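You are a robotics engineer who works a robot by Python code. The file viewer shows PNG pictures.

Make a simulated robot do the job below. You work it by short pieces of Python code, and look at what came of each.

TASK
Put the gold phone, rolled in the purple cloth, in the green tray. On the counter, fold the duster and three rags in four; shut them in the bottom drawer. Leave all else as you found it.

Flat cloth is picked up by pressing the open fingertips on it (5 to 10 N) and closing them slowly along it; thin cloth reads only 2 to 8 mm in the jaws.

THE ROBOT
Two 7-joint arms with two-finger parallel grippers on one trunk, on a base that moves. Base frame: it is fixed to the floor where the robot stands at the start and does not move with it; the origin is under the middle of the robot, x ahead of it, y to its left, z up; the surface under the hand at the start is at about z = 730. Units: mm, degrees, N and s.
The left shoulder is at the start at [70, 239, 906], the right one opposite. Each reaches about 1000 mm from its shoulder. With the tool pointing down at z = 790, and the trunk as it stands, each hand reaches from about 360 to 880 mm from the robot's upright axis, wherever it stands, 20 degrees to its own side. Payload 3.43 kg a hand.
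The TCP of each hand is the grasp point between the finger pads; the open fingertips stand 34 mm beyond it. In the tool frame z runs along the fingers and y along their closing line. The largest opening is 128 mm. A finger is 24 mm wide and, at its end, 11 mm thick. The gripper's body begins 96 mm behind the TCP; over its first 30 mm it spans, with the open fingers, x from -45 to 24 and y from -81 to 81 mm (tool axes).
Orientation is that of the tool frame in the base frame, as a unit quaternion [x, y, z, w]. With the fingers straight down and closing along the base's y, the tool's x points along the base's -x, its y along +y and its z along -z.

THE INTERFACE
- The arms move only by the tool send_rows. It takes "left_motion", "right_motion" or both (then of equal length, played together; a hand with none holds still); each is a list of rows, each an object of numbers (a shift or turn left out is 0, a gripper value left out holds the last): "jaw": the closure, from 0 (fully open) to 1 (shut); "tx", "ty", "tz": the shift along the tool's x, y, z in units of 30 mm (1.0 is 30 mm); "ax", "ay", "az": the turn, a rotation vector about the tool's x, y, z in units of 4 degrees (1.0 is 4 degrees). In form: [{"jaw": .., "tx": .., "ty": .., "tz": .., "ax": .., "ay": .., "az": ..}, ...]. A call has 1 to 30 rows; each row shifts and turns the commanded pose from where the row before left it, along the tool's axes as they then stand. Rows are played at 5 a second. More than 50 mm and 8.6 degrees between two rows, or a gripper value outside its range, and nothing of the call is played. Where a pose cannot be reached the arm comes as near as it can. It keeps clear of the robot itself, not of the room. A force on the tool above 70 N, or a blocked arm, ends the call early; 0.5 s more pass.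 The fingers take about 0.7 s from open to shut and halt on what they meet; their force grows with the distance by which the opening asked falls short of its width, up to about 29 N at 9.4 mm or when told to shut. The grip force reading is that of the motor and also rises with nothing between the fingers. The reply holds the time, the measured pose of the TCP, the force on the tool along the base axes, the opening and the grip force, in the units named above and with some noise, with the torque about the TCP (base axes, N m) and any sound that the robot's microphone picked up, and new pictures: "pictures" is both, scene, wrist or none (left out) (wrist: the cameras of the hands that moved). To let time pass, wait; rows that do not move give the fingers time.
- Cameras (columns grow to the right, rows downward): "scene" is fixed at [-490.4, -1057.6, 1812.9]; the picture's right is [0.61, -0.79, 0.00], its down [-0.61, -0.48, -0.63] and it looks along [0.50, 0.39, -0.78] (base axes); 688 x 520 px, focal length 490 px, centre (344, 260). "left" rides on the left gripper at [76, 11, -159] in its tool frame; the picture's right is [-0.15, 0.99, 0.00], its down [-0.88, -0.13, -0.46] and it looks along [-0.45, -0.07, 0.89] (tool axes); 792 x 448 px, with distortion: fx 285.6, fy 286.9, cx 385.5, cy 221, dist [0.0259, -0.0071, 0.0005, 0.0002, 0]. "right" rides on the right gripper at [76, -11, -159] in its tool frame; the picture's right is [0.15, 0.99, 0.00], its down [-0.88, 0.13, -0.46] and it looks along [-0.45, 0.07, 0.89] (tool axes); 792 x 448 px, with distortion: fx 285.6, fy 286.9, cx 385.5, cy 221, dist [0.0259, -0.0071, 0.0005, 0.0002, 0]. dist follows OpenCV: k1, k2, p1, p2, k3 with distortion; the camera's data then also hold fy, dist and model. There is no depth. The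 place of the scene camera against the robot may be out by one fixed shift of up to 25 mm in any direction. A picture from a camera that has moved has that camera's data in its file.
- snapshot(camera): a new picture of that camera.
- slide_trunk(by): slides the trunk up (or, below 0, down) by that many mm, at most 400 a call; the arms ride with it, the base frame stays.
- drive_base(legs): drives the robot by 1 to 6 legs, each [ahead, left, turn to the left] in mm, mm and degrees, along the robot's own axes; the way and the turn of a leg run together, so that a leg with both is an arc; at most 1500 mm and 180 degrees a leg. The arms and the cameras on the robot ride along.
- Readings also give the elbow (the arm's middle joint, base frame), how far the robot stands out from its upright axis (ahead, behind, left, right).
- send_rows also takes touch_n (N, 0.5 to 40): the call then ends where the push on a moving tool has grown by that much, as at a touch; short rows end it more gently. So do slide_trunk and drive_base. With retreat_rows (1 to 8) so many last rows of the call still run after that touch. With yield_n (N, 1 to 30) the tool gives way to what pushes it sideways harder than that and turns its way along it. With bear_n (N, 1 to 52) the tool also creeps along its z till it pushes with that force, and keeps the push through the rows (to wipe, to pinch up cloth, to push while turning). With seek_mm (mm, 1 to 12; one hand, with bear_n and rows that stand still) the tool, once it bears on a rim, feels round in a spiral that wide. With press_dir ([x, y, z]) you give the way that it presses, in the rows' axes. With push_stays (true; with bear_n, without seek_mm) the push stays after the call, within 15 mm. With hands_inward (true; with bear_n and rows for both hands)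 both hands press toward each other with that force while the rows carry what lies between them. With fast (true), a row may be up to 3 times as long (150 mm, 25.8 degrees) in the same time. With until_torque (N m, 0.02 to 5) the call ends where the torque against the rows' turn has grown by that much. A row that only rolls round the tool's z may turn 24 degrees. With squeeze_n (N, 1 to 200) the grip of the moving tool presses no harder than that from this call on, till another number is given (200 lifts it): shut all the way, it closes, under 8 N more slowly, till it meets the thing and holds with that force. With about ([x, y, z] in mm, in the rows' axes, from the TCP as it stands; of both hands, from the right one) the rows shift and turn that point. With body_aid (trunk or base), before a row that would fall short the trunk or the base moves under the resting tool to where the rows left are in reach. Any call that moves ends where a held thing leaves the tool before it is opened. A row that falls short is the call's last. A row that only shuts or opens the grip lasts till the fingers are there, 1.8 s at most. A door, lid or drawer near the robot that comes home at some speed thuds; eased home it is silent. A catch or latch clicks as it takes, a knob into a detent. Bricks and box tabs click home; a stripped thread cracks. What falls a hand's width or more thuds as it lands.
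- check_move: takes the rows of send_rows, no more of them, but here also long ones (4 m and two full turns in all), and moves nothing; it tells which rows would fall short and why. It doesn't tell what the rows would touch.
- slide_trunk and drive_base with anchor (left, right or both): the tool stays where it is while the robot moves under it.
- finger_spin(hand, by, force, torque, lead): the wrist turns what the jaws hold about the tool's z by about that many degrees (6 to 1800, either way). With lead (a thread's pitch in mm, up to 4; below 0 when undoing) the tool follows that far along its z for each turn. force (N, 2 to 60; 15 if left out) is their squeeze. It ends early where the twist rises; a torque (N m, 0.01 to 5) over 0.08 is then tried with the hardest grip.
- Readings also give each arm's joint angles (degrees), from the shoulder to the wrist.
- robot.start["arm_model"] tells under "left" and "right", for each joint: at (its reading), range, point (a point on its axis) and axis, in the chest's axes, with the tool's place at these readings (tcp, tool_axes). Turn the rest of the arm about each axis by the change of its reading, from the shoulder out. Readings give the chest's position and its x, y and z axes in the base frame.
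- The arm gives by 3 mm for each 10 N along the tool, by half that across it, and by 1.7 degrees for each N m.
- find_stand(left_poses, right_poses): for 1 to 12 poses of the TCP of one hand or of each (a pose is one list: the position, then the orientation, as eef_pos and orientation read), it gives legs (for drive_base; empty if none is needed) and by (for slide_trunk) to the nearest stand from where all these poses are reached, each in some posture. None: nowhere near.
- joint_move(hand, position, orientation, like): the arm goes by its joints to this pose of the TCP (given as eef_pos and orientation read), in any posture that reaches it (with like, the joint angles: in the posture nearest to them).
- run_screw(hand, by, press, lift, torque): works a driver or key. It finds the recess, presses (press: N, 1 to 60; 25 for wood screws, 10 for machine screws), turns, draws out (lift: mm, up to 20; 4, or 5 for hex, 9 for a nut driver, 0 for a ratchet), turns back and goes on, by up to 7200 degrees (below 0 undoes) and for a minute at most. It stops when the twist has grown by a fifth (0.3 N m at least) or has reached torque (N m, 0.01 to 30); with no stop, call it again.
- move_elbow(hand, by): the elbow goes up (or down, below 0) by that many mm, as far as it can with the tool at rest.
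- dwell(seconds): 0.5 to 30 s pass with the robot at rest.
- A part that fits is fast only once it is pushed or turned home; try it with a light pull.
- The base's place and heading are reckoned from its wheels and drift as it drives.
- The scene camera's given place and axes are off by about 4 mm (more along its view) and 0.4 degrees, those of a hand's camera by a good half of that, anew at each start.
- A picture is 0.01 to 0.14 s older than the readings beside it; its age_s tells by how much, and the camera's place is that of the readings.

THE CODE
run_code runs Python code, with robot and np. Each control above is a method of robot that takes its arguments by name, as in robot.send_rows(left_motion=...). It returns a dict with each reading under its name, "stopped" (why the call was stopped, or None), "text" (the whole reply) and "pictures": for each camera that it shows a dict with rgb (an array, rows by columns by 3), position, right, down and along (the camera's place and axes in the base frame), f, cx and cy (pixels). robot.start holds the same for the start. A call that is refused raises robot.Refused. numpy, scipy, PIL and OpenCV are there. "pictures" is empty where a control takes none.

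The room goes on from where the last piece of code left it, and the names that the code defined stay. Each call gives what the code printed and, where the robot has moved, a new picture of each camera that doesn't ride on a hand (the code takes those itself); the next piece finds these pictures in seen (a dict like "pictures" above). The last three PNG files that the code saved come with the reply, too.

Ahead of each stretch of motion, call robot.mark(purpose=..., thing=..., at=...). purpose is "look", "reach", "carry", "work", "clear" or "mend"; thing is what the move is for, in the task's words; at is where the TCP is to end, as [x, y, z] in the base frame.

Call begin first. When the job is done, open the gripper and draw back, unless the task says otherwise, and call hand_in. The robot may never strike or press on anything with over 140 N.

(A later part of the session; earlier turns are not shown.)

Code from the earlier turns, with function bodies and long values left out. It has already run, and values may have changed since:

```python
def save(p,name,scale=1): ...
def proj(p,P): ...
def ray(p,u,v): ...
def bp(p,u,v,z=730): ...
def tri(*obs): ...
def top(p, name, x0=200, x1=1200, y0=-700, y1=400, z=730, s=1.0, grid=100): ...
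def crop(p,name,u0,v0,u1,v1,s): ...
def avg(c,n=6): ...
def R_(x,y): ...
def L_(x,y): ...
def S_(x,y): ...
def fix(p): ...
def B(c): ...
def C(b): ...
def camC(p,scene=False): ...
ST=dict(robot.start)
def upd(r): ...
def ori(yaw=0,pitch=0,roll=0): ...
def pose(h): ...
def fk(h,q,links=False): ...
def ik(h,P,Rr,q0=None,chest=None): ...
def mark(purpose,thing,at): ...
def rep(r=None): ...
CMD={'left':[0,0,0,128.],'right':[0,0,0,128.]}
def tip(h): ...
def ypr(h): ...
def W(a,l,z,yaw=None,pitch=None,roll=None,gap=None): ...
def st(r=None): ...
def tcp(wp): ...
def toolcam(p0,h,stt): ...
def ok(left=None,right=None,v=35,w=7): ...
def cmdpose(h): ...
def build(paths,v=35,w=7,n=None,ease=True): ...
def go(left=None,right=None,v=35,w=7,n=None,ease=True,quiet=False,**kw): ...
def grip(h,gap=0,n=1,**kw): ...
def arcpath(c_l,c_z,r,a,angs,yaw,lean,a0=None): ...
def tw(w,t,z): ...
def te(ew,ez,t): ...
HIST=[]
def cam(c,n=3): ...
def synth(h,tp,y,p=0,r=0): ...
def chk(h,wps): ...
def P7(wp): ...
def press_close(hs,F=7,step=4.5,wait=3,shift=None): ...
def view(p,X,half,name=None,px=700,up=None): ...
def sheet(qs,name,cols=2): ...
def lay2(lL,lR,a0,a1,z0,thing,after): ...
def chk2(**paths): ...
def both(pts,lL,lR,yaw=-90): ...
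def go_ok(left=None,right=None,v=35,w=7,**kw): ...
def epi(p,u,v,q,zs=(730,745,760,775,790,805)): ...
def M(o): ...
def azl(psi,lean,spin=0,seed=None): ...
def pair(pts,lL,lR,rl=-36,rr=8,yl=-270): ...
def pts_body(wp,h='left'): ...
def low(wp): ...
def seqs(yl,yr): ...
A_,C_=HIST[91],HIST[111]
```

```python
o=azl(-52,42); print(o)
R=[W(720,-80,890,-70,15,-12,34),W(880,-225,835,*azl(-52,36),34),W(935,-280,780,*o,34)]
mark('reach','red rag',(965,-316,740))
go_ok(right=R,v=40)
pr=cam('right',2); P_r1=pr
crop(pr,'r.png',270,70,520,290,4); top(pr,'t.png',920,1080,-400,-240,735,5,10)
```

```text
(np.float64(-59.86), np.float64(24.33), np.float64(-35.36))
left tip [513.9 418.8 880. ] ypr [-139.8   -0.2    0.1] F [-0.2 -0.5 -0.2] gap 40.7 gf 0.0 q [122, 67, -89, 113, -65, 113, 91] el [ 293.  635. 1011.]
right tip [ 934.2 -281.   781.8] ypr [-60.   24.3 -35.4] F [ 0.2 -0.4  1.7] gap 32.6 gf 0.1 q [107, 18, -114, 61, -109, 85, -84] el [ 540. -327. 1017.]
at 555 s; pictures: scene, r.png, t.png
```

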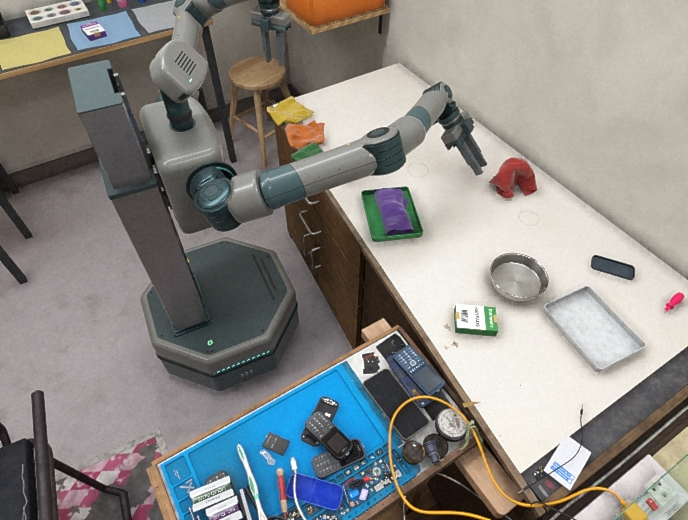

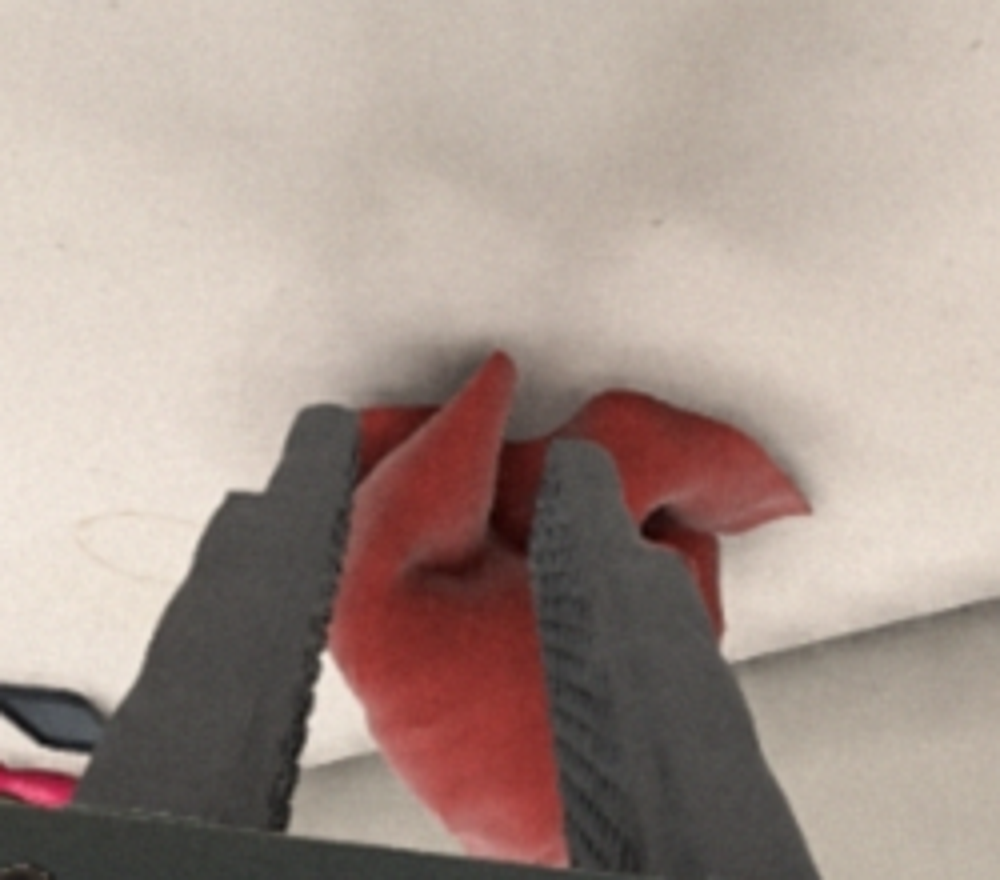

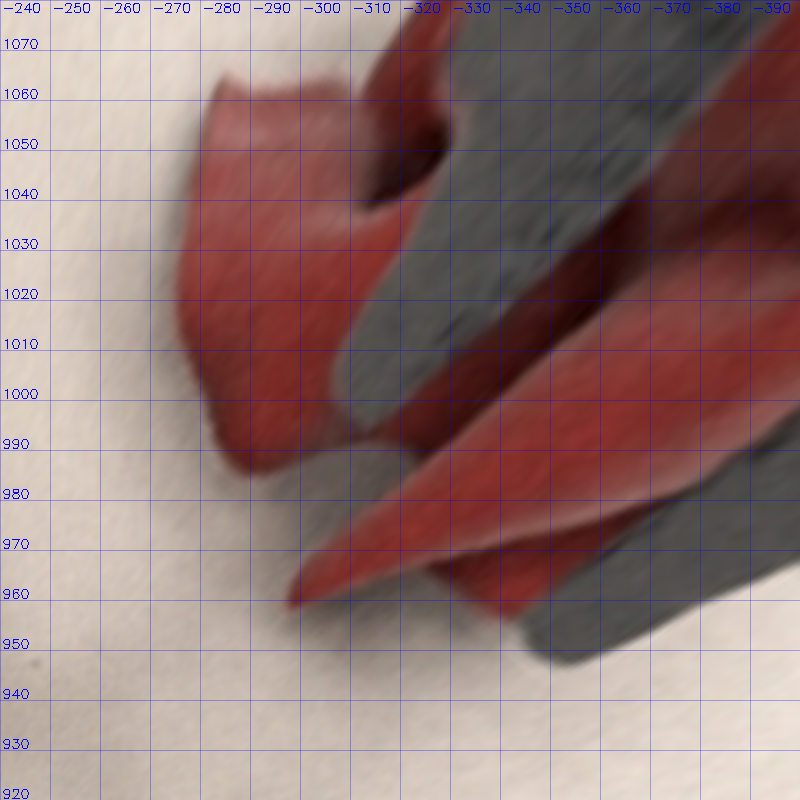

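```python
go_ok(right=[W(953,-306,756,*o,32),W(964,-320,741.5,*o,30)],v=14)
grip('right',0,2); st()
pr=cam('right',1); crop(pr,'r.png',270,70,520,290,4)
if ST['right_finger_gap']>1.2:
    R=[W(950,-305,785,*o,0),W(905,-230,900,-55,26,-25,0),W(830,-120,1020,-50,26,-10,0),W(780,-60,1080,-45,26,0,0)]
    mark('carry','red rag',(780,-60,1080))
    go_ok(right=R,v=35)
    ps=cam('scene',2); pr=cam('right',1)
    view(ps,(780,-60,930),230,'s.png',px=900); crop(pr,'r2.png',250,0,520,260,4)
```

```text
left tip [513.9 418.8 880. ] ypr [-139.8   -0.2    0.1] F [-0.2 -0.4 -0.4] gap 40.7 gf 0.0 q [122, 67, -89, 113, -65, 113, 91] el [ 293.  635. 1011.]
right tip [ 964.7 -320.1  741.1] ypr [-60.   24.2 -35.5] F [-0.1 -0.8  2. ] gap 29.6 gf 0.0 q [102, 17, -114, 52, -110, 79, -89] el [ 548. -325.  983.]
right gap 2.6 gf 29.0 None
left tip [513.9 418.8 880. ] ypr [-139.8   -0.2    0.1] F [-0.3 -0.5 -0.2] gap 40.7 gf 0.1 q [122, 67, -89, 113, -65, 113, 91] el [ 293.  635. 1011.]
right tip [ 964.5 -320.1  741.5] ypr [-59.9  24.3 -35.2] F [-0.2 -0.5  1.6] gap 2.6 gf 29.0 q [102, 18, -114, 52, -110, 79, -89] el [ 547. -327.  983.]
left tip [513.8 418.8 880. ] ypr [-139.8   -0.2    0.1] F [-0.4 -0.1 -0.4] gap 40.7 gf 0.1 q [122, 67, -89, 113, -65, 113, 91] el [ 294.  634. 1012.]
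right tip [ 778.3  -59.1 1078.9] ypr [-44.8  26.   -0.4] F [-0.4 -1.2  0.9] gap 2.6 gf 29.1 q [128, 14, -89, 63, -82, 99, -84] el [ 470. -297. 1169.]
at 563 s; pictures: scene, r.png, s.png, r2.png
```

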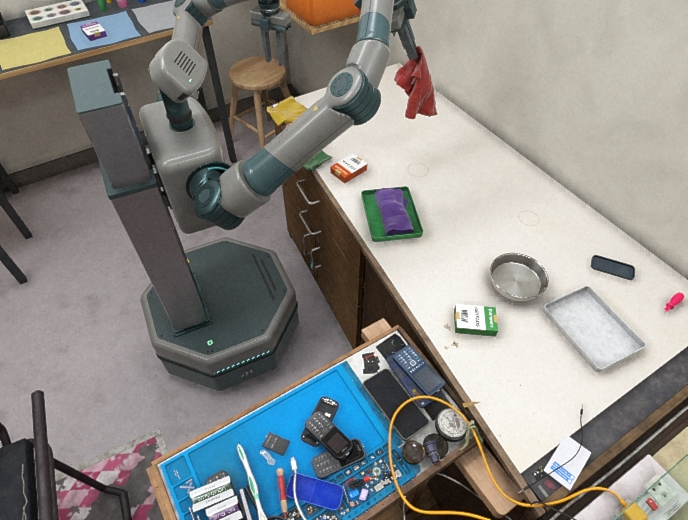

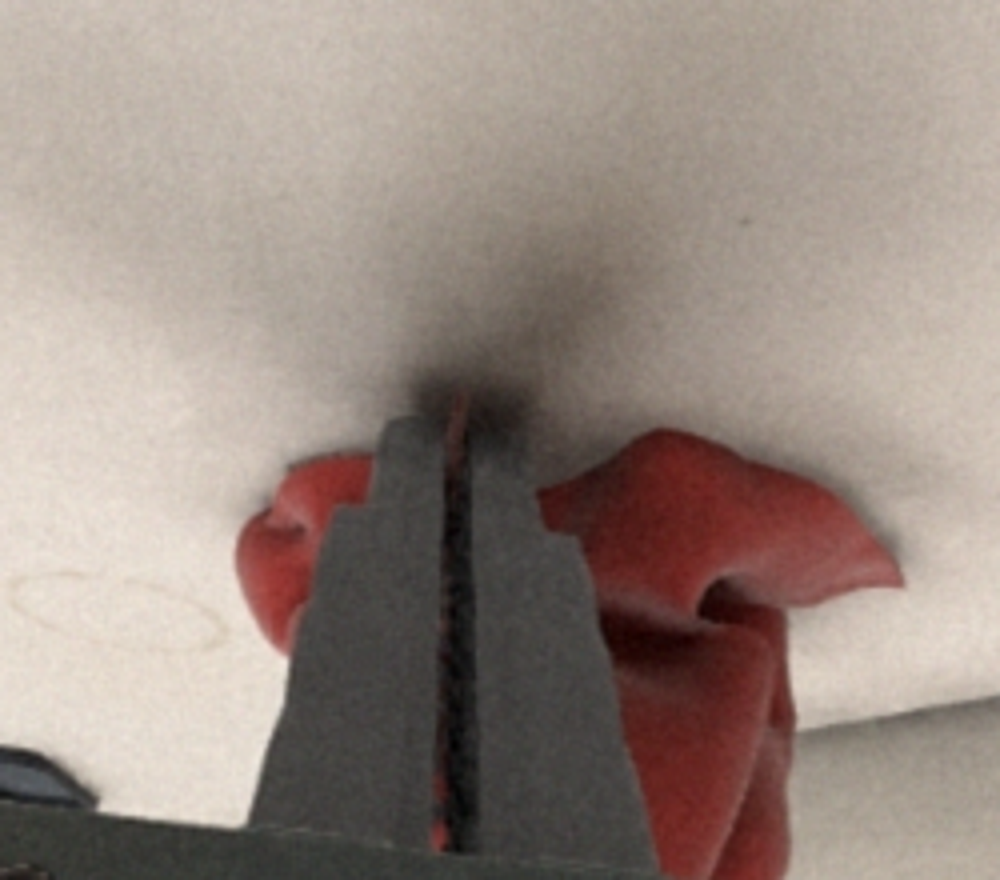

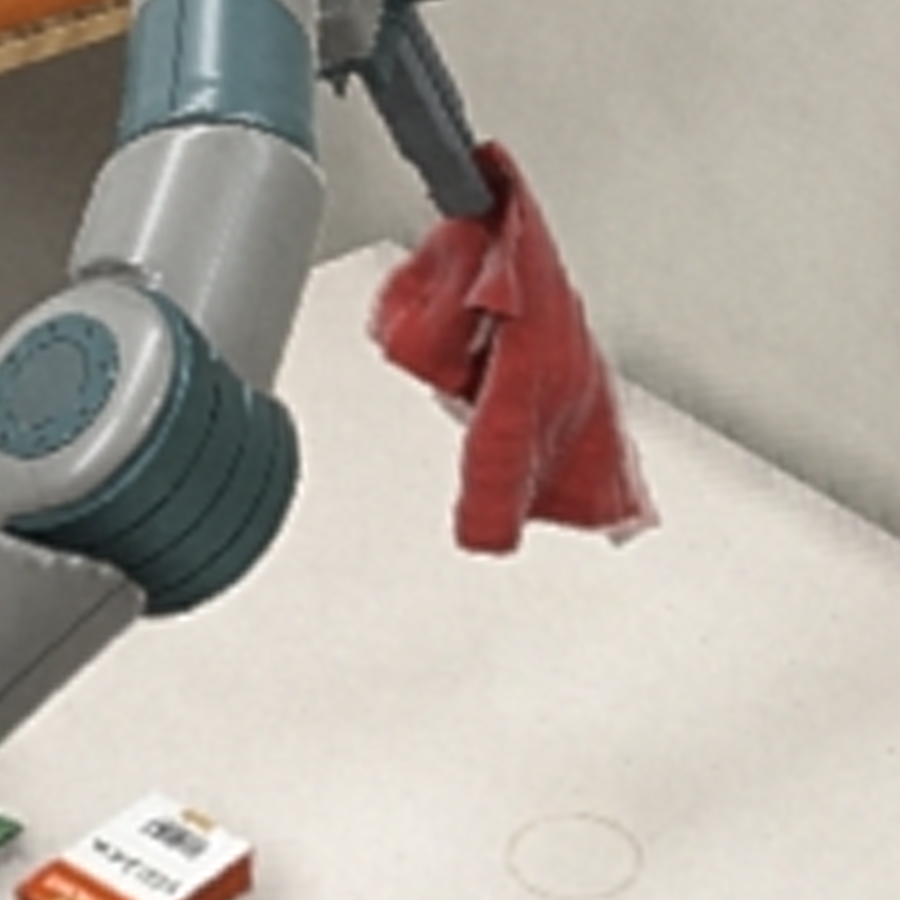

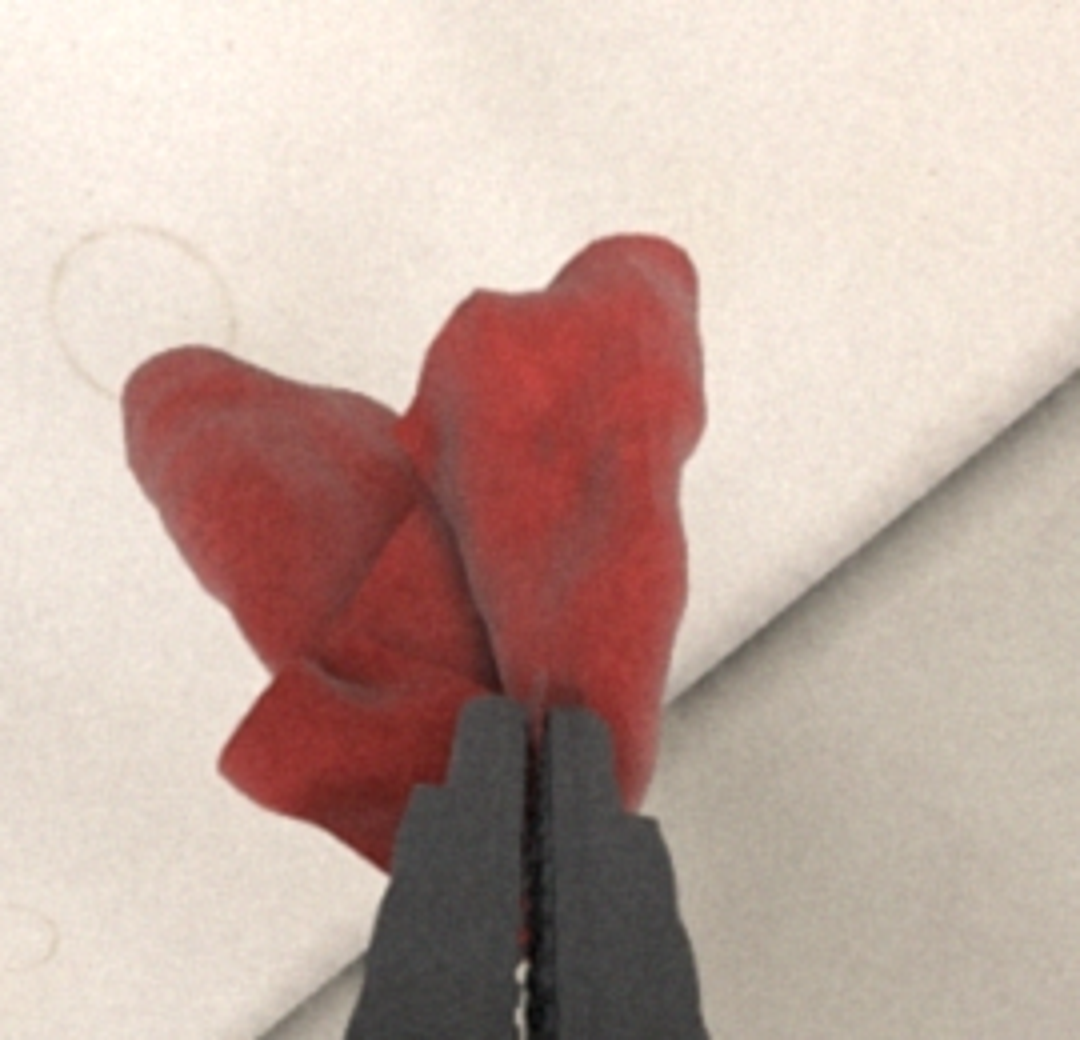

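```python
oa=azl(-45,72,-180,seed=[-250,42,-65]); print(oa)
L=[W(580,300,900,-195,20,-30,60),W(675,105,905,*oa,70)]
mark('reach','red rag (corner)',(675,105,905))
go_ok(left=L,v=35,w=8)
pl=cam('left',2); pr=cam('right',2); ps=cam('scene',4)
crop(pl,'l.png',260,0,520,270,4); crop(pr,'r.png',250,0,520,260,4); crop(ps,'s.png',385,35,450,130,10)
```

```text
(np.float64(-252.83), np.float64(42.26), np.float64(-65.32))
left tip [674.6 105.  906.2] ypr [-253.    42.4  -65.7] F [ 1.2 -0.9  0.7] gap 68.9 gf 0.1 q [94, 58, -79, 134, -128, 41, 52] el [380. 600. 931.]
right tip [ 778.1  -58.3 1079.1] ypr [-44.8  26.1  -0.1] F [-0.3 -1.5  0.9] gap 2.6 gf 28.8 q [128, 14, -89, 64, -82, 99, -84] el [ 470. -297. 1170.]
at 568 s; pictures: scene, l.png, r.png, s.png
```

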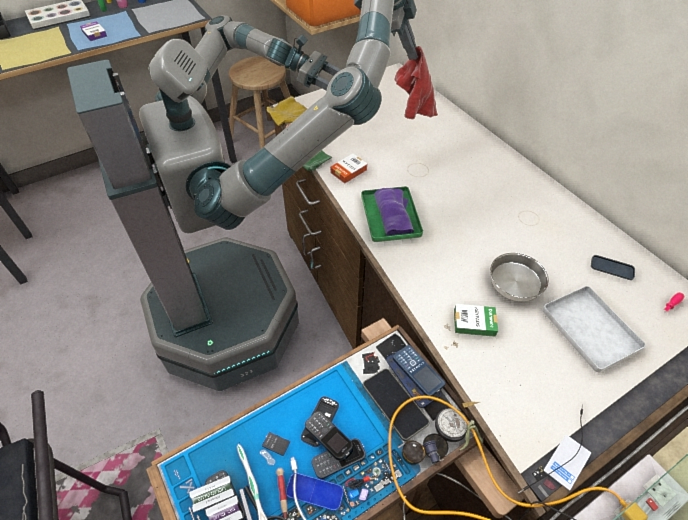

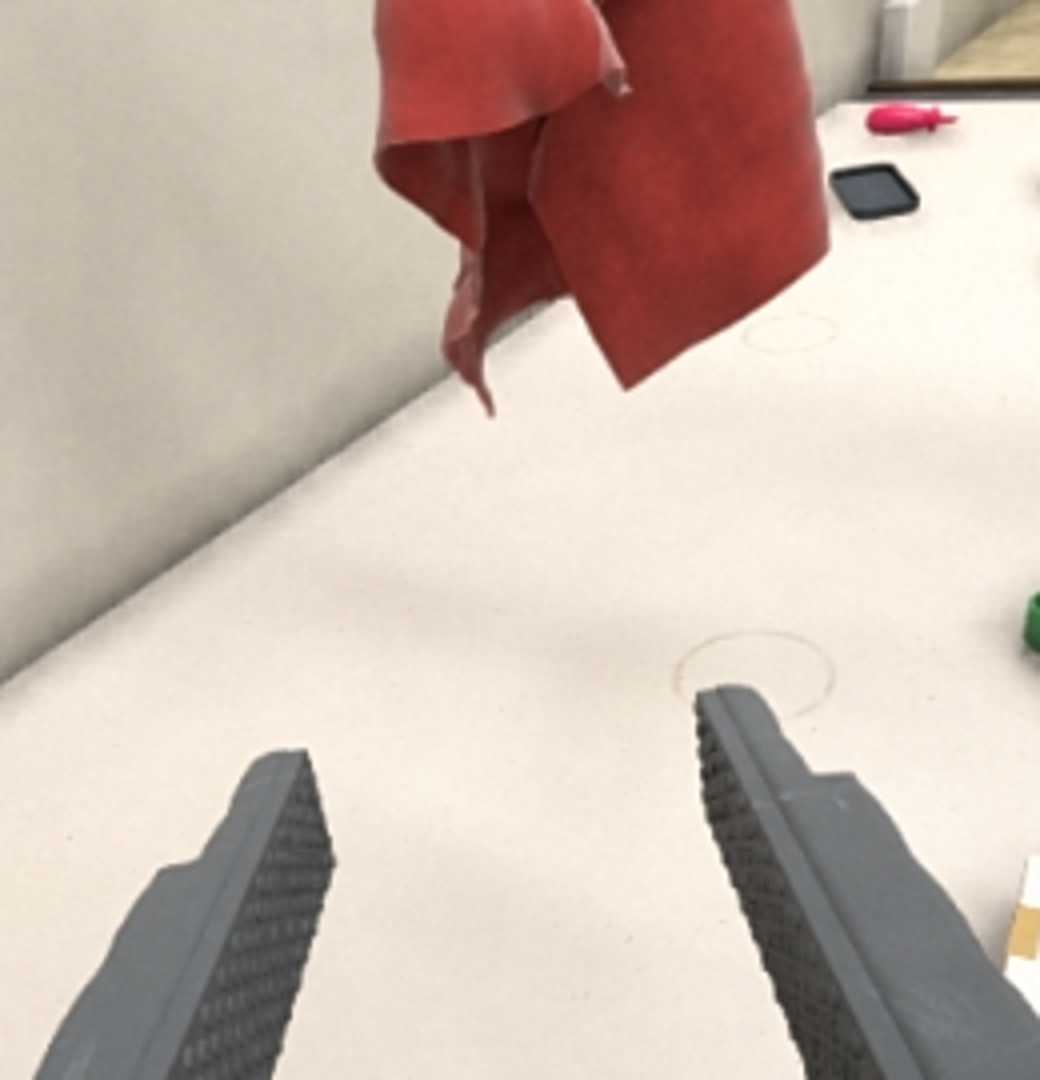

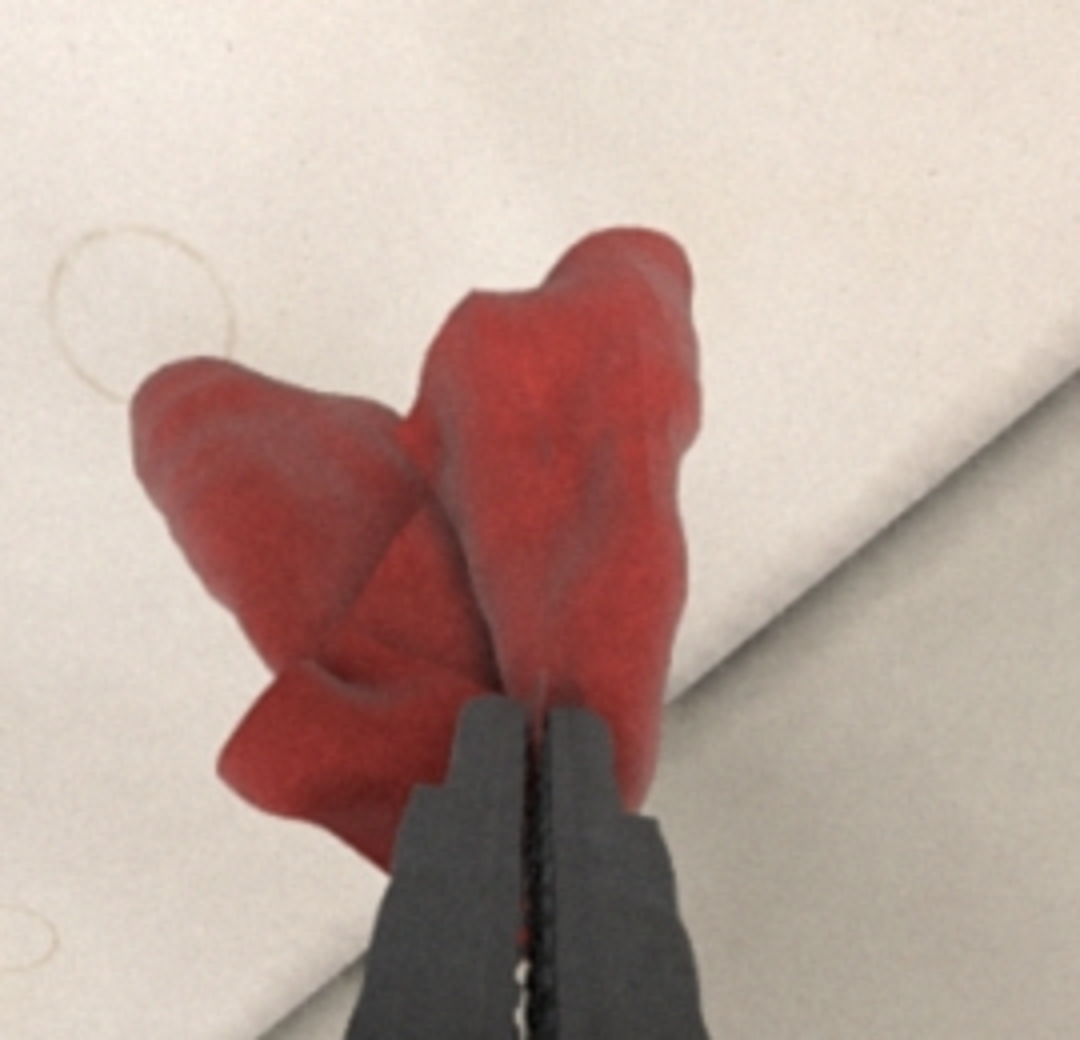

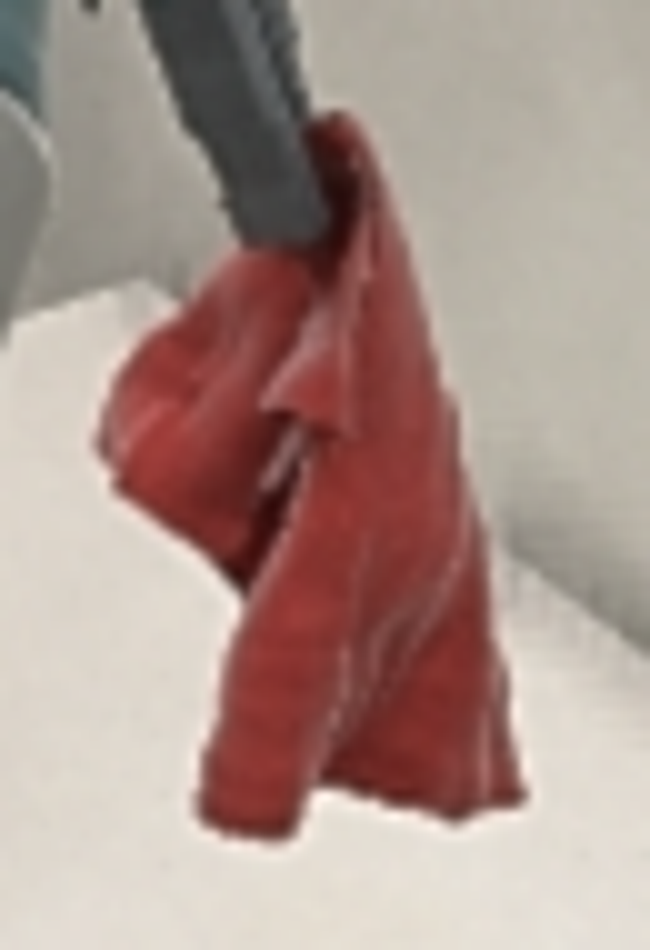

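```python
def ray(p,u,v,others,ds):
    d=bp(p,u,v,700)-p['position']; 
    if d@p['along']<0: d=-d
    d/=np.linalg.norm(d)
    for s in ds:
        X=p['position']+d*s; print(s,np.round(X),[np.round(proj(q,X),1) for q in others])
print('K1'); ray(pl,416.8,97.5,[pr,ps],range(330,460,20))
print('K2'); ray(pl,383,103.8,[pr,ps],range(350,500,20))
print('edgeK2'); ray(pl,379,62,[pr,ps],range(350,480,25))
```

```text
K1
Traceback (most recent call last):
  File "code142", line 7, in <module>
    print('K1'); ray(pl,416.8,97.5,[pr,ps],range(330,460,20))
                 ~~~^^^^^^^^^^^^^^^^^^^^^^^^^^^^^^^^^^^^^^^^^
  File "code142", line 2, in ray
    d=bp(p,u,v,700)-p['position'];
      ~~^^^^^^^^^^^
  File "code2", line 22, in bp
    d=ray(p,u,v); return p['position']+d*(z-p['position'][2])/d[2]
TypeError: ray() missing 2 required positional arguments: 'others' and 'ds'
at 568 s; pictures: none, as the robot has not moved
```

```python
along_ray=ray
print({k:v for k,v in pl.items() if k!='rgb'}); print({k:v for k,v in ps.items() if k!='rgb'})
import cv2
def ray(p,u,v):
    fx=p['f']; fy=p.get('fy',fx)
    x,y=(u-p['cx'])/fx,(v-p['cy'])/fy
    if p.get('dist') is not None:
        K=np.array([[fx,0,p['cx']],[0,fy,p['cy']],[0,0,1.]])
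        x,y=cv2.undistortPoints(np.array([[[u,v]]],float),K,np.array(p['dist'],float))[0,0]
    d=np.array(p['along'])+x*np.array(p['right'])+y*np.array(p['down'])
    return d/np.linalg.norm(d)
for p in (pl,pr,ps): print(np.round(proj(p,bp(p,100,60,700)),2),np.round(proj(p,bp(p,600,300,700)),2))
print(tri((A_,271.4,180.3),(C_,519.3,115.7)))
def scan(p,u,v,others,ds):
    d=ray(p,u,v)
    for s in ds:
        X=p['position']+d*s; print(s,np.round(X),[np.round(proj(q,X),1) for q in others])
print('K1'); scan(pl,416.8,97.5,[pr,ps],range(330,460,20))
print('K2'); scan(pl,383,103.8,[pr,ps],range(350,500,20))
print('edgeK2'); scan(pl,379,62,[pr,ps],range(350,480,25))
```

```text
{'position': array([ 553.8,  208.6, 1039.1]), 'right': array([-0.7, -0.7, -0.1]), 'down': array([-0.4,  0.6, -0.7]), 'along': array([ 0.5, -0.5, -0.7]), 'f': 285.6, 'cx': 385.5, 'cy': 221.0, 'fy': 286.9, 'dist': array([ 0., -0.,  0.,  0.,  0.]), 'model': 'radial', 'age_s': 0.04, 'name': 'left'}
{'position': array([   26.5, -1187.9,  1800.1]), 'right': array([ 0.9, -0.4,  0. ]), 'down': array([-0.3, -0.7, -0.6]), 'along': array([ 0.3,  0.6, -0.8]), 'f': 490.2, 'cx': 344.0, 'cy': 260.0, 'age_s': 0.108, 'name': 'scene'}
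[100.  60.] [600. 300.]
[100.  60.] [600. 300.]
[100.  60.] [600. 300.]
(array([1067.1, -285.1,  734.7]), [1.5979424470779309, 1.1401469227440848])
K1
330 [748. -27. 914.] [array([348.3,  42.7]), array([390.7, 101.9])]
350 [760. -41. 906.] [array([343.5,  60.2]), array([396. , 105.5])]
370 [772. -55. 899.] [array([339.3,  75.8]), array([401.3, 109. ])]
390 [783. -70. 891.] [array([335.5,  89.7]), array([406.6, 112.5])]
410 [795. -84. 883.] [array([332.1, 102.3]), array([411.8, 116. ])]
430 [807. -98. 876.] [array([329. , 113.6]), array([417.1, 119.5])]
450 [ 819. -113.  868.] [array([326.2, 123.9]), array([422.4, 123.1])]
K2
350 [787. -15. 905.] [array([378.5,  65. ]), array([399.4,  99.3])]
370 [801. -28. 897.] [array([374.4,  79.9]), array([404.8, 102.5])]
390 [814. -40. 890.] [array([370.7,  93.2]), array([410.2, 105.6])]
410 [828. -53. 882.] [array([367.4, 105.2]), array([415.6, 108.7])]
430 [841. -66. 874.] [array([364.4, 116. ]), array([420.9, 111.8])]
450 [854. -79. 867.] [array([361.7, 125.8]), array([426.2, 114.9])]
470 [868. -91. 859.] [array([359.2, 134.8]), array([431.6, 118. ])]
490 [ 881. -104.  851.] [array([356.9, 143. ]), array([436.9, 121.1])]
edgeK2
350 [796. -26. 944.] [array([383.6,  93.6]), array([404.5,  89.5])]
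375 [813. -42. 937.] [array([378.2, 112.8]), array([411.8,  92.8])]
400 [830. -59. 930.] [array([373.5, 129.5]), array([419. ,  96.2])]
425 [848. -76. 923.] [array([369.4, 144.3]), array([426.3,  99.5])]
450 [865. -93. 916.] [array([365.8, 157.3]), array([433.6, 102.8])]
475 [ 882. -109.  910.] [array([362.6, 168.9]), array([440.8, 106.1])]
at 568 s; pictures: none, as the robot has not moved
```

```python
ob=azl(-45,82,-180,seed=[-260,44,-78]); print(ob)
L=[W(760,18,888,*ob,50),W(820,-44,884,*ob,44)]
mark('reach','red rag (corner)',(878,-102,880))
go_ok(left=L,v=28)
pl0=pl
pl=cam('left',2); ps=cam('scene',4)
crop(pl,'l.png',260,0,520,270,4); crop(ps,'s.png',385,60,450,130,12)
```

```text
(np.float64(-262.08), np.float64(44.45), np.float64(-78.76))
left tip [820.2 -44.3 882.7] ypr [-261.8   44.3  -78.1] F [ 0.7 -1.   0.7] gap 44.9 gf 0.0 q [82, 32, -76, 108, -151, 35, 57] el [508. 454. 863.]
right tip [ 778.5  -59.3 1078.8] ypr [-44.8  26.1  -0.1] F [-0.5 -1.4  1.1] gap 2.6 gf 29.1 q [128, 14, -89, 63, -82, 99, -84] el [ 470. -296. 1169.]
at 571 s; pictures: scene, l.png, s.png
```

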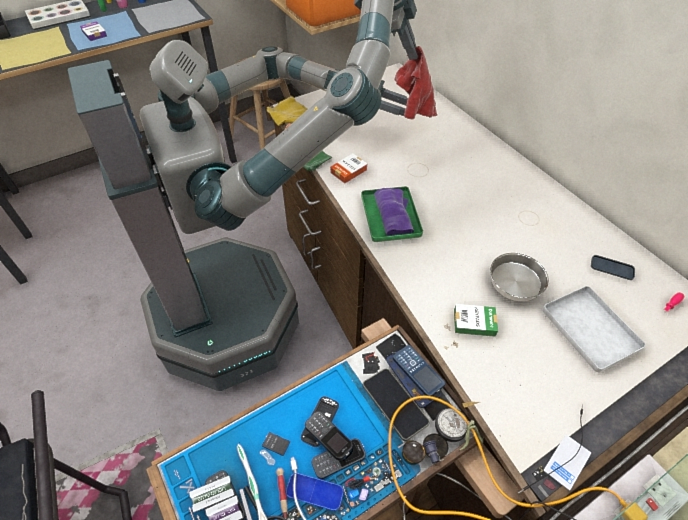

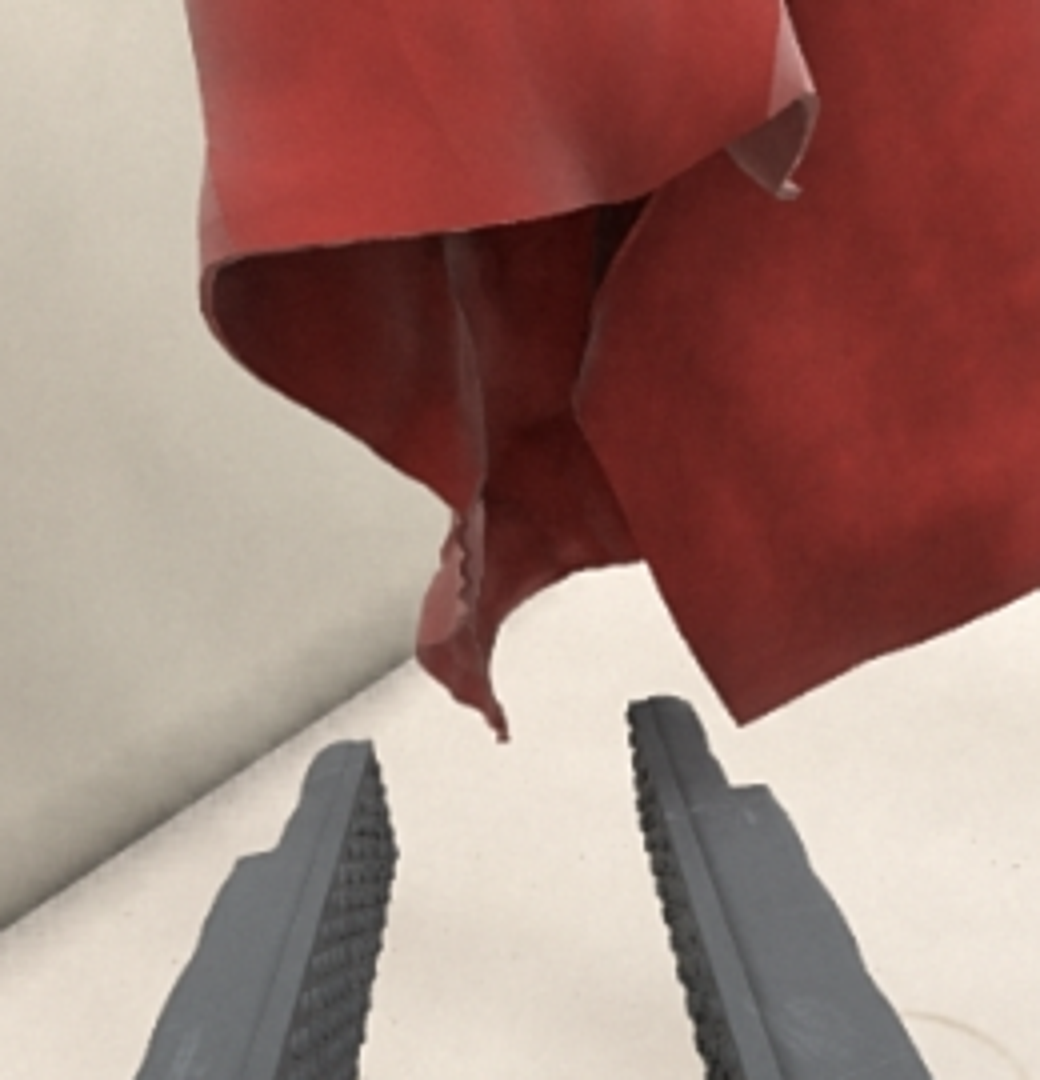

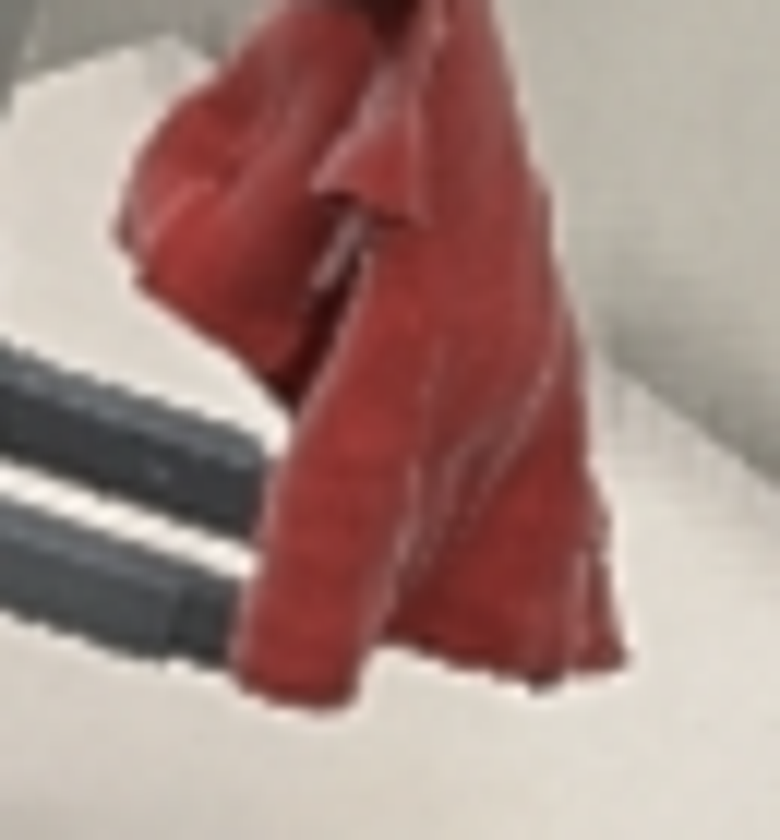

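```python
print('K2',tri((pl,385.8,185.3),(pl0,383,103.8)),tri((pl,385.8,185.3),(ps,430.3,117.3)))
print('K1',tri((pl,445,181.5),(pl0,416.8,97.5)))
print('bump',tri((pl,364.3,163),(pl0,371,87.5)))
print('edge',tri((pl,375,127.5),(pl0,377,61)))
print('bot',tri((pl,403,143),(pl0,400,74.5)))
scan(pl,385.8,185.3,[pl0,ps],range(240,310,10))
```

```text
K2 (array([855.3, -79.3, 866.2]), [0.21906107438478759, 0.13071677759949496]) (array([864.8, -87.5, 859.7]), [0.1780417461788914, 0.10578771637137366])
K1 (array([795.2, -84. , 883.4]), [0.14838269473116597, 0.1056402177158771])
bump (array([849.1, -55.7, 898.9]), [0.6263464765644204, 0.36298721548486446])
edge (array([796.8, -24.9, 943.8]), [2.4696234148859735, 1.2702731087051546])
bot (array([802.1, -57.3, 920.8]), [7.214518999928109, 3.840856205400055])
240 [843. -68. 875.] [array([382.9, 102.3]), array([421.9, 111.8])]
250 [850. -74. 870.] [array([382.8, 103.1]), array([424.5, 113.5])]
260 [856. -80. 866.] [array([382.7, 103.9]), array([427. , 115.2])]
270 [863. -86. 861.] [array([382.6, 104.6]), array([429.5, 116.9])]
280 [869. -92. 856.] [array([382.6, 105.3]), array([432. , 118.6])]
290 [876. -98. 851.] [array([382.5, 106. ]), array([434.5, 120.3])]
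300 [ 883. -103.  847.] [array([382.4, 106.6]), array([437., 122.])]
at 571 s; pictures: none, as the robot has not moved
```

```python
oc=azl(-45,88,-180,seed=[-268,45,-87])
go_ok(left=[W(866,-90,882,*oc,42)],v=16)
pl=cam('left',1); crop(pl,'l0.png',260,30,520,270,3)
grip('left',0,2); st()
pl=cam('left',1); ps=cam('scene',3)
crop(pl,'l.png',260,30,520,270,3); crop(ps,'s.png',385,60,450,130,10)
```

```text
left off target by [-2.8  9.3  6.8]
['the left forearm leant on something, up to 58 N', 'hardest press of base, trunk or arm so far: 58 N', 'stops so far: 1', 'stopped in row 5 (left hand): the arm was blocked (forearm on something outside); the commanded pose is now the measured one']
STOPPED stopped in row 5 (left hand): the arm was blocked (forearm on something outside); the commanded pose is now the measured one
left tip [863.2 -80.7 888.8] ypr [-268.2   45.4  -86.9] F [ 0.6 -1.2  0.3] gap 41.9 gf 0.0 q [73, 24, -66, 98, -156, 32, 48] el [523. 398. 804.]
right tip [ 778.1  -60.1 1079.3] ypr [-44.8  26.1  -0.1] F [-0.8 -1.3  0.9] gap 2.6 gf 28.8 q [128, 14, -89, 64, -82, 99, -84] el [ 469. -297. 1169.]
left gap 2.0 gf 29.1 None
left tip [863.4 -79.9 888.8] ypr [-268.1   45.5  -86.8] F [ 0.8 -1.   0.4] gap 2.0 gf 29.1 q [73, 24, -66, 98, -156, 32, 48] el [522. 399. 804.]
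right tip [ 778.6  -59.6 1078.8] ypr [-44.8  26.1  -0.1] F [-0.9 -1.7  0.9] gap 2.6 gf 29.0 q [128, 14, -89, 64, -82, 99, -84] el [ 470. -297. 1169.]
at 577 s; hardest press of base, trunk or arm so far: 58 N; pictures: scene, l0.png, l.png, s.png
```

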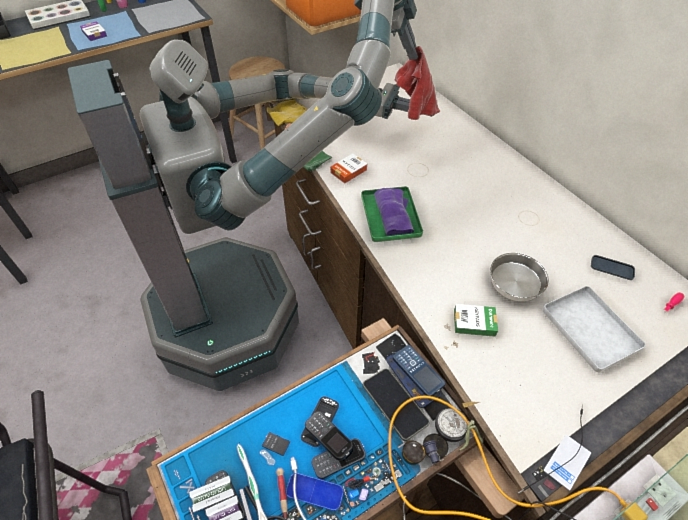

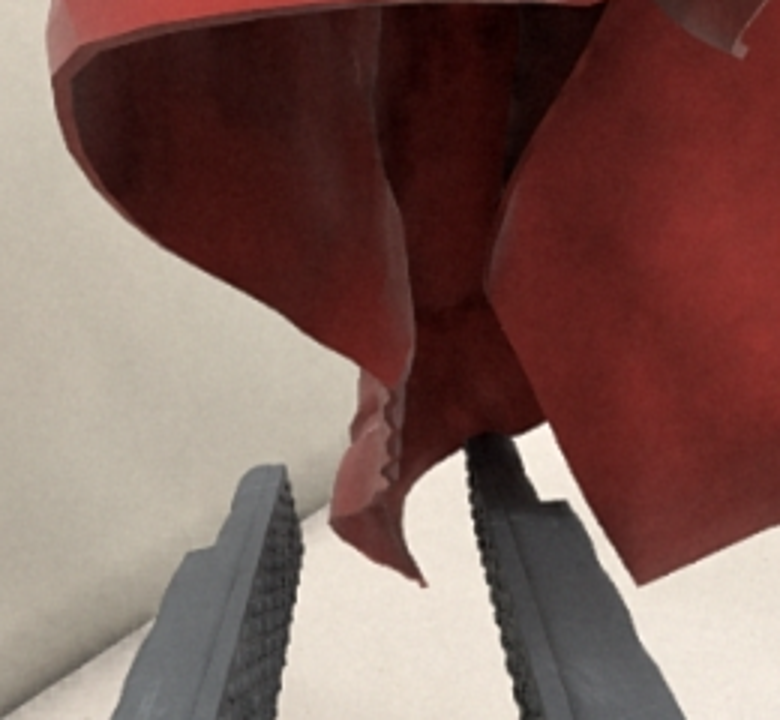

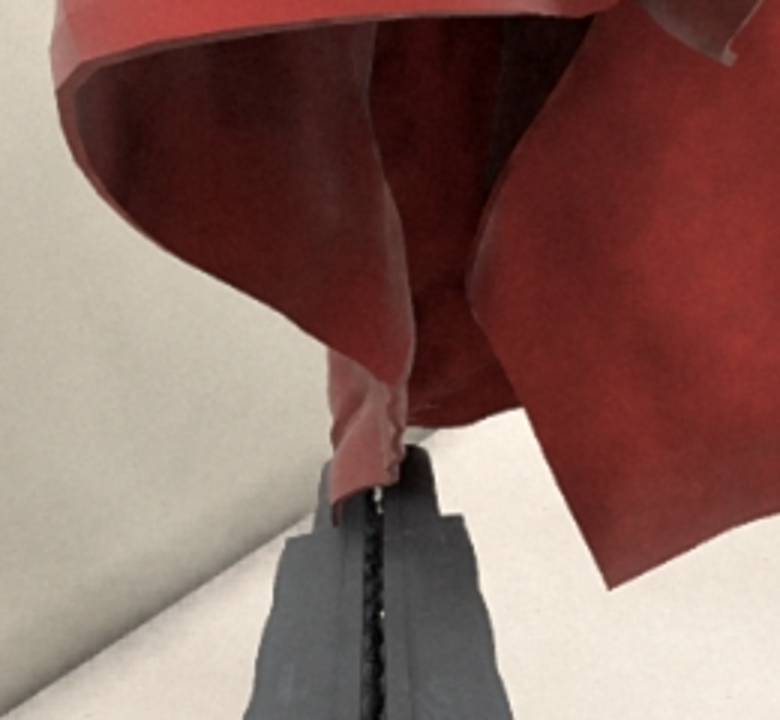

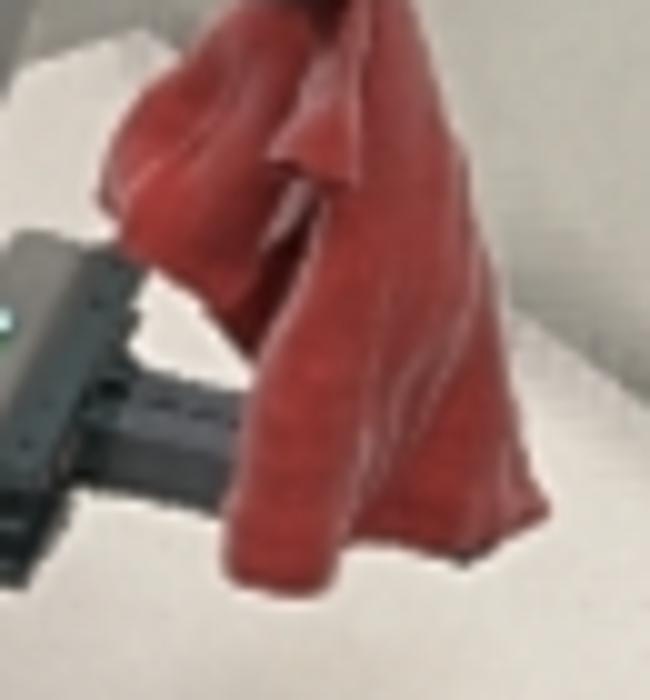

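```python
mark('mend','left elbow off the counter',tip('left'))
r=robot.move_elbow(hand='left',by=130); upd(r); print(r['stopped']); print([l for l in r['text'].split('\n') if 'lean' in l or 'press' in l or 'elbow' in l]); st()
ps=cam('scene',4); view(ps,(520,260,750),190,'s.png')
print(CMD)
```

```text
None
['left_elbow: [653.0, 134.1, 842.0]', 'right_elbow: [289.0, -475.0, 1170.0]', 'hardest press of base, trunk or arm so far: 58 N']
left tip [863.1 -80.3 888.8] ypr [-268.    45.4  -86.8] F [ 1.1 -1.3  0.3] gap 2.0 gf 29.1 q [79, 26, -75, 99, -162, 29, 62] el [525. 410. 842.]
right tip [ 778.6  -59.5 1078.8] ypr [-44.8  26.1  -0.1] F [-0.6 -1.5  0.8] gap 2.6 gf 28.7 q [128, 14, -89, 64, -82, 99, -84] el [ 470. -297. 1170.]
{'left': [np.float64(-268.0), np.float64(44.97), np.float64(-87.17), 0], 'right': [np.float64(-45.0), np.float64(26.0), np.float64(0.0), np.float64(0.0)]}
at 578 s; hardest press of base, trunk or arm so far: 58 N; pictures: scene, s.png
```

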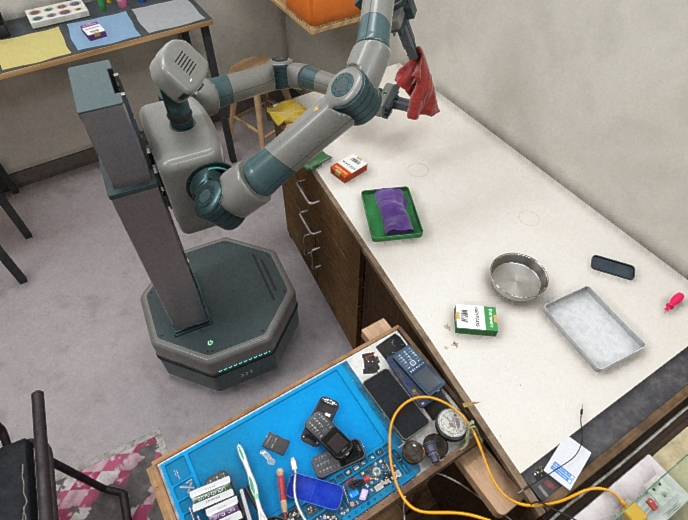

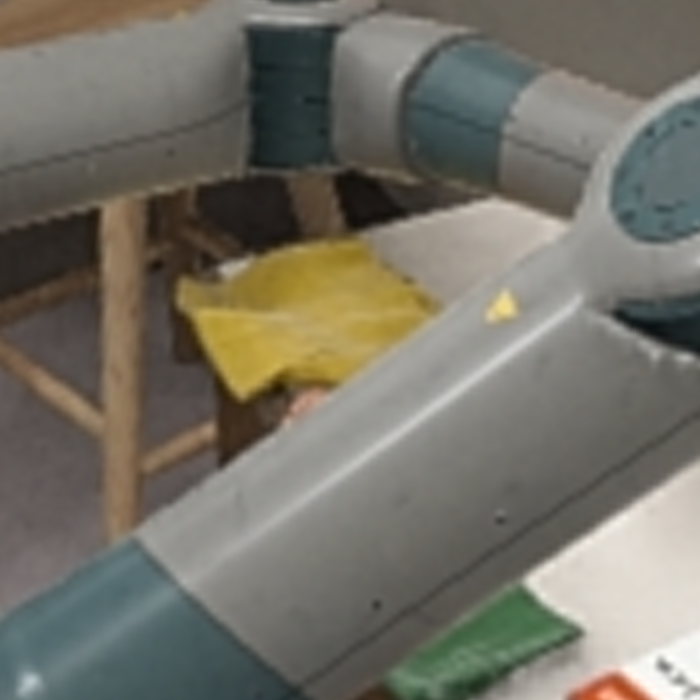

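```python
L=[W(850,-25,935,-268,38,-72,0),W(825,45,1005,-270,28,-52,0),W(795,105,1065,-270,18,-32,0)]
R=[W(778,-62,1079,-48,26,0,0),W(772,-72,1065,-55,26,4,0),W(765,-75,1035,-62,27,8,0)]
mark('work','red rag (spread)',(795,105,1065))
go_ok(left=L,right=R,v=25)
CMD['right'][3]=2.6
R2=[W(763,-76,1037,-63,27,8,30),W(740,-95,1045,-70,30,14,40),W(700,-125,1010,*azl(35,45,-130,seed=[-90,35,30]),45),W(700,-85,950,*azl(50,68,-180,seed=[-110,40,60]),70)]
mark('reach','red rag (second corner)',(700,-85,950))
go_ok(right=R2,v=30,w=8)
upd(robot.dwell(seconds=1))
pl=cam('left',1); pr=cam('right',1); ps=cam('scene',2)
crop(pr,'r.png',240,0,500,280,4); save(pl,'l.png',1.5); crop(ps,'s.png',340,10,430,140,8)
```

```text
['hardest press of base, trunk or arm so far: 58 N', 'stops so far: 1']
left tip [ 794.9  104.6 1064.7] ypr [-270.1   18.1  -32.1] F [ 1.6 -1.   0.3] gap 2.0 gf 29.2 q [126, 26, -95, 63, -55, 79, -43] el [ 456.  414. 1137.]
right tip [ 764.9  -74.7 1035.5] ypr [-61.9  26.8   8. ] F [-0.6 -1.2  1.7] gap 2.6 gf 28.8 q [124, 24, -87, 79, -81, 92, -58] el [ 470. -367. 1138.]
['hardest press of base, trunk or arm so far: 58 N', 'stops so far: 1']
left tip [ 794.5  104.2 1065.3] ypr [-270.    18.1  -32. ] F [ 1.  -0.6  0.3] gap 2.0 gf 28.9 q [126, 26, -95, 63, -55, 79, -43] el [ 456.  414. 1137.]
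right tip [699.5 -86.8 949.7] ypr [-107.2   36.9   62.5] F [-2.3 -1.9  0.3] gap 69.8 gf 0.1 q [102, 58, -80, 124, -102, 40, 30] el [ 388. -571.  967.]
at 588 s; hardest press of base, trunk or arm so far: 58 N; pictures: scene, r.png, l.png, s.png
```

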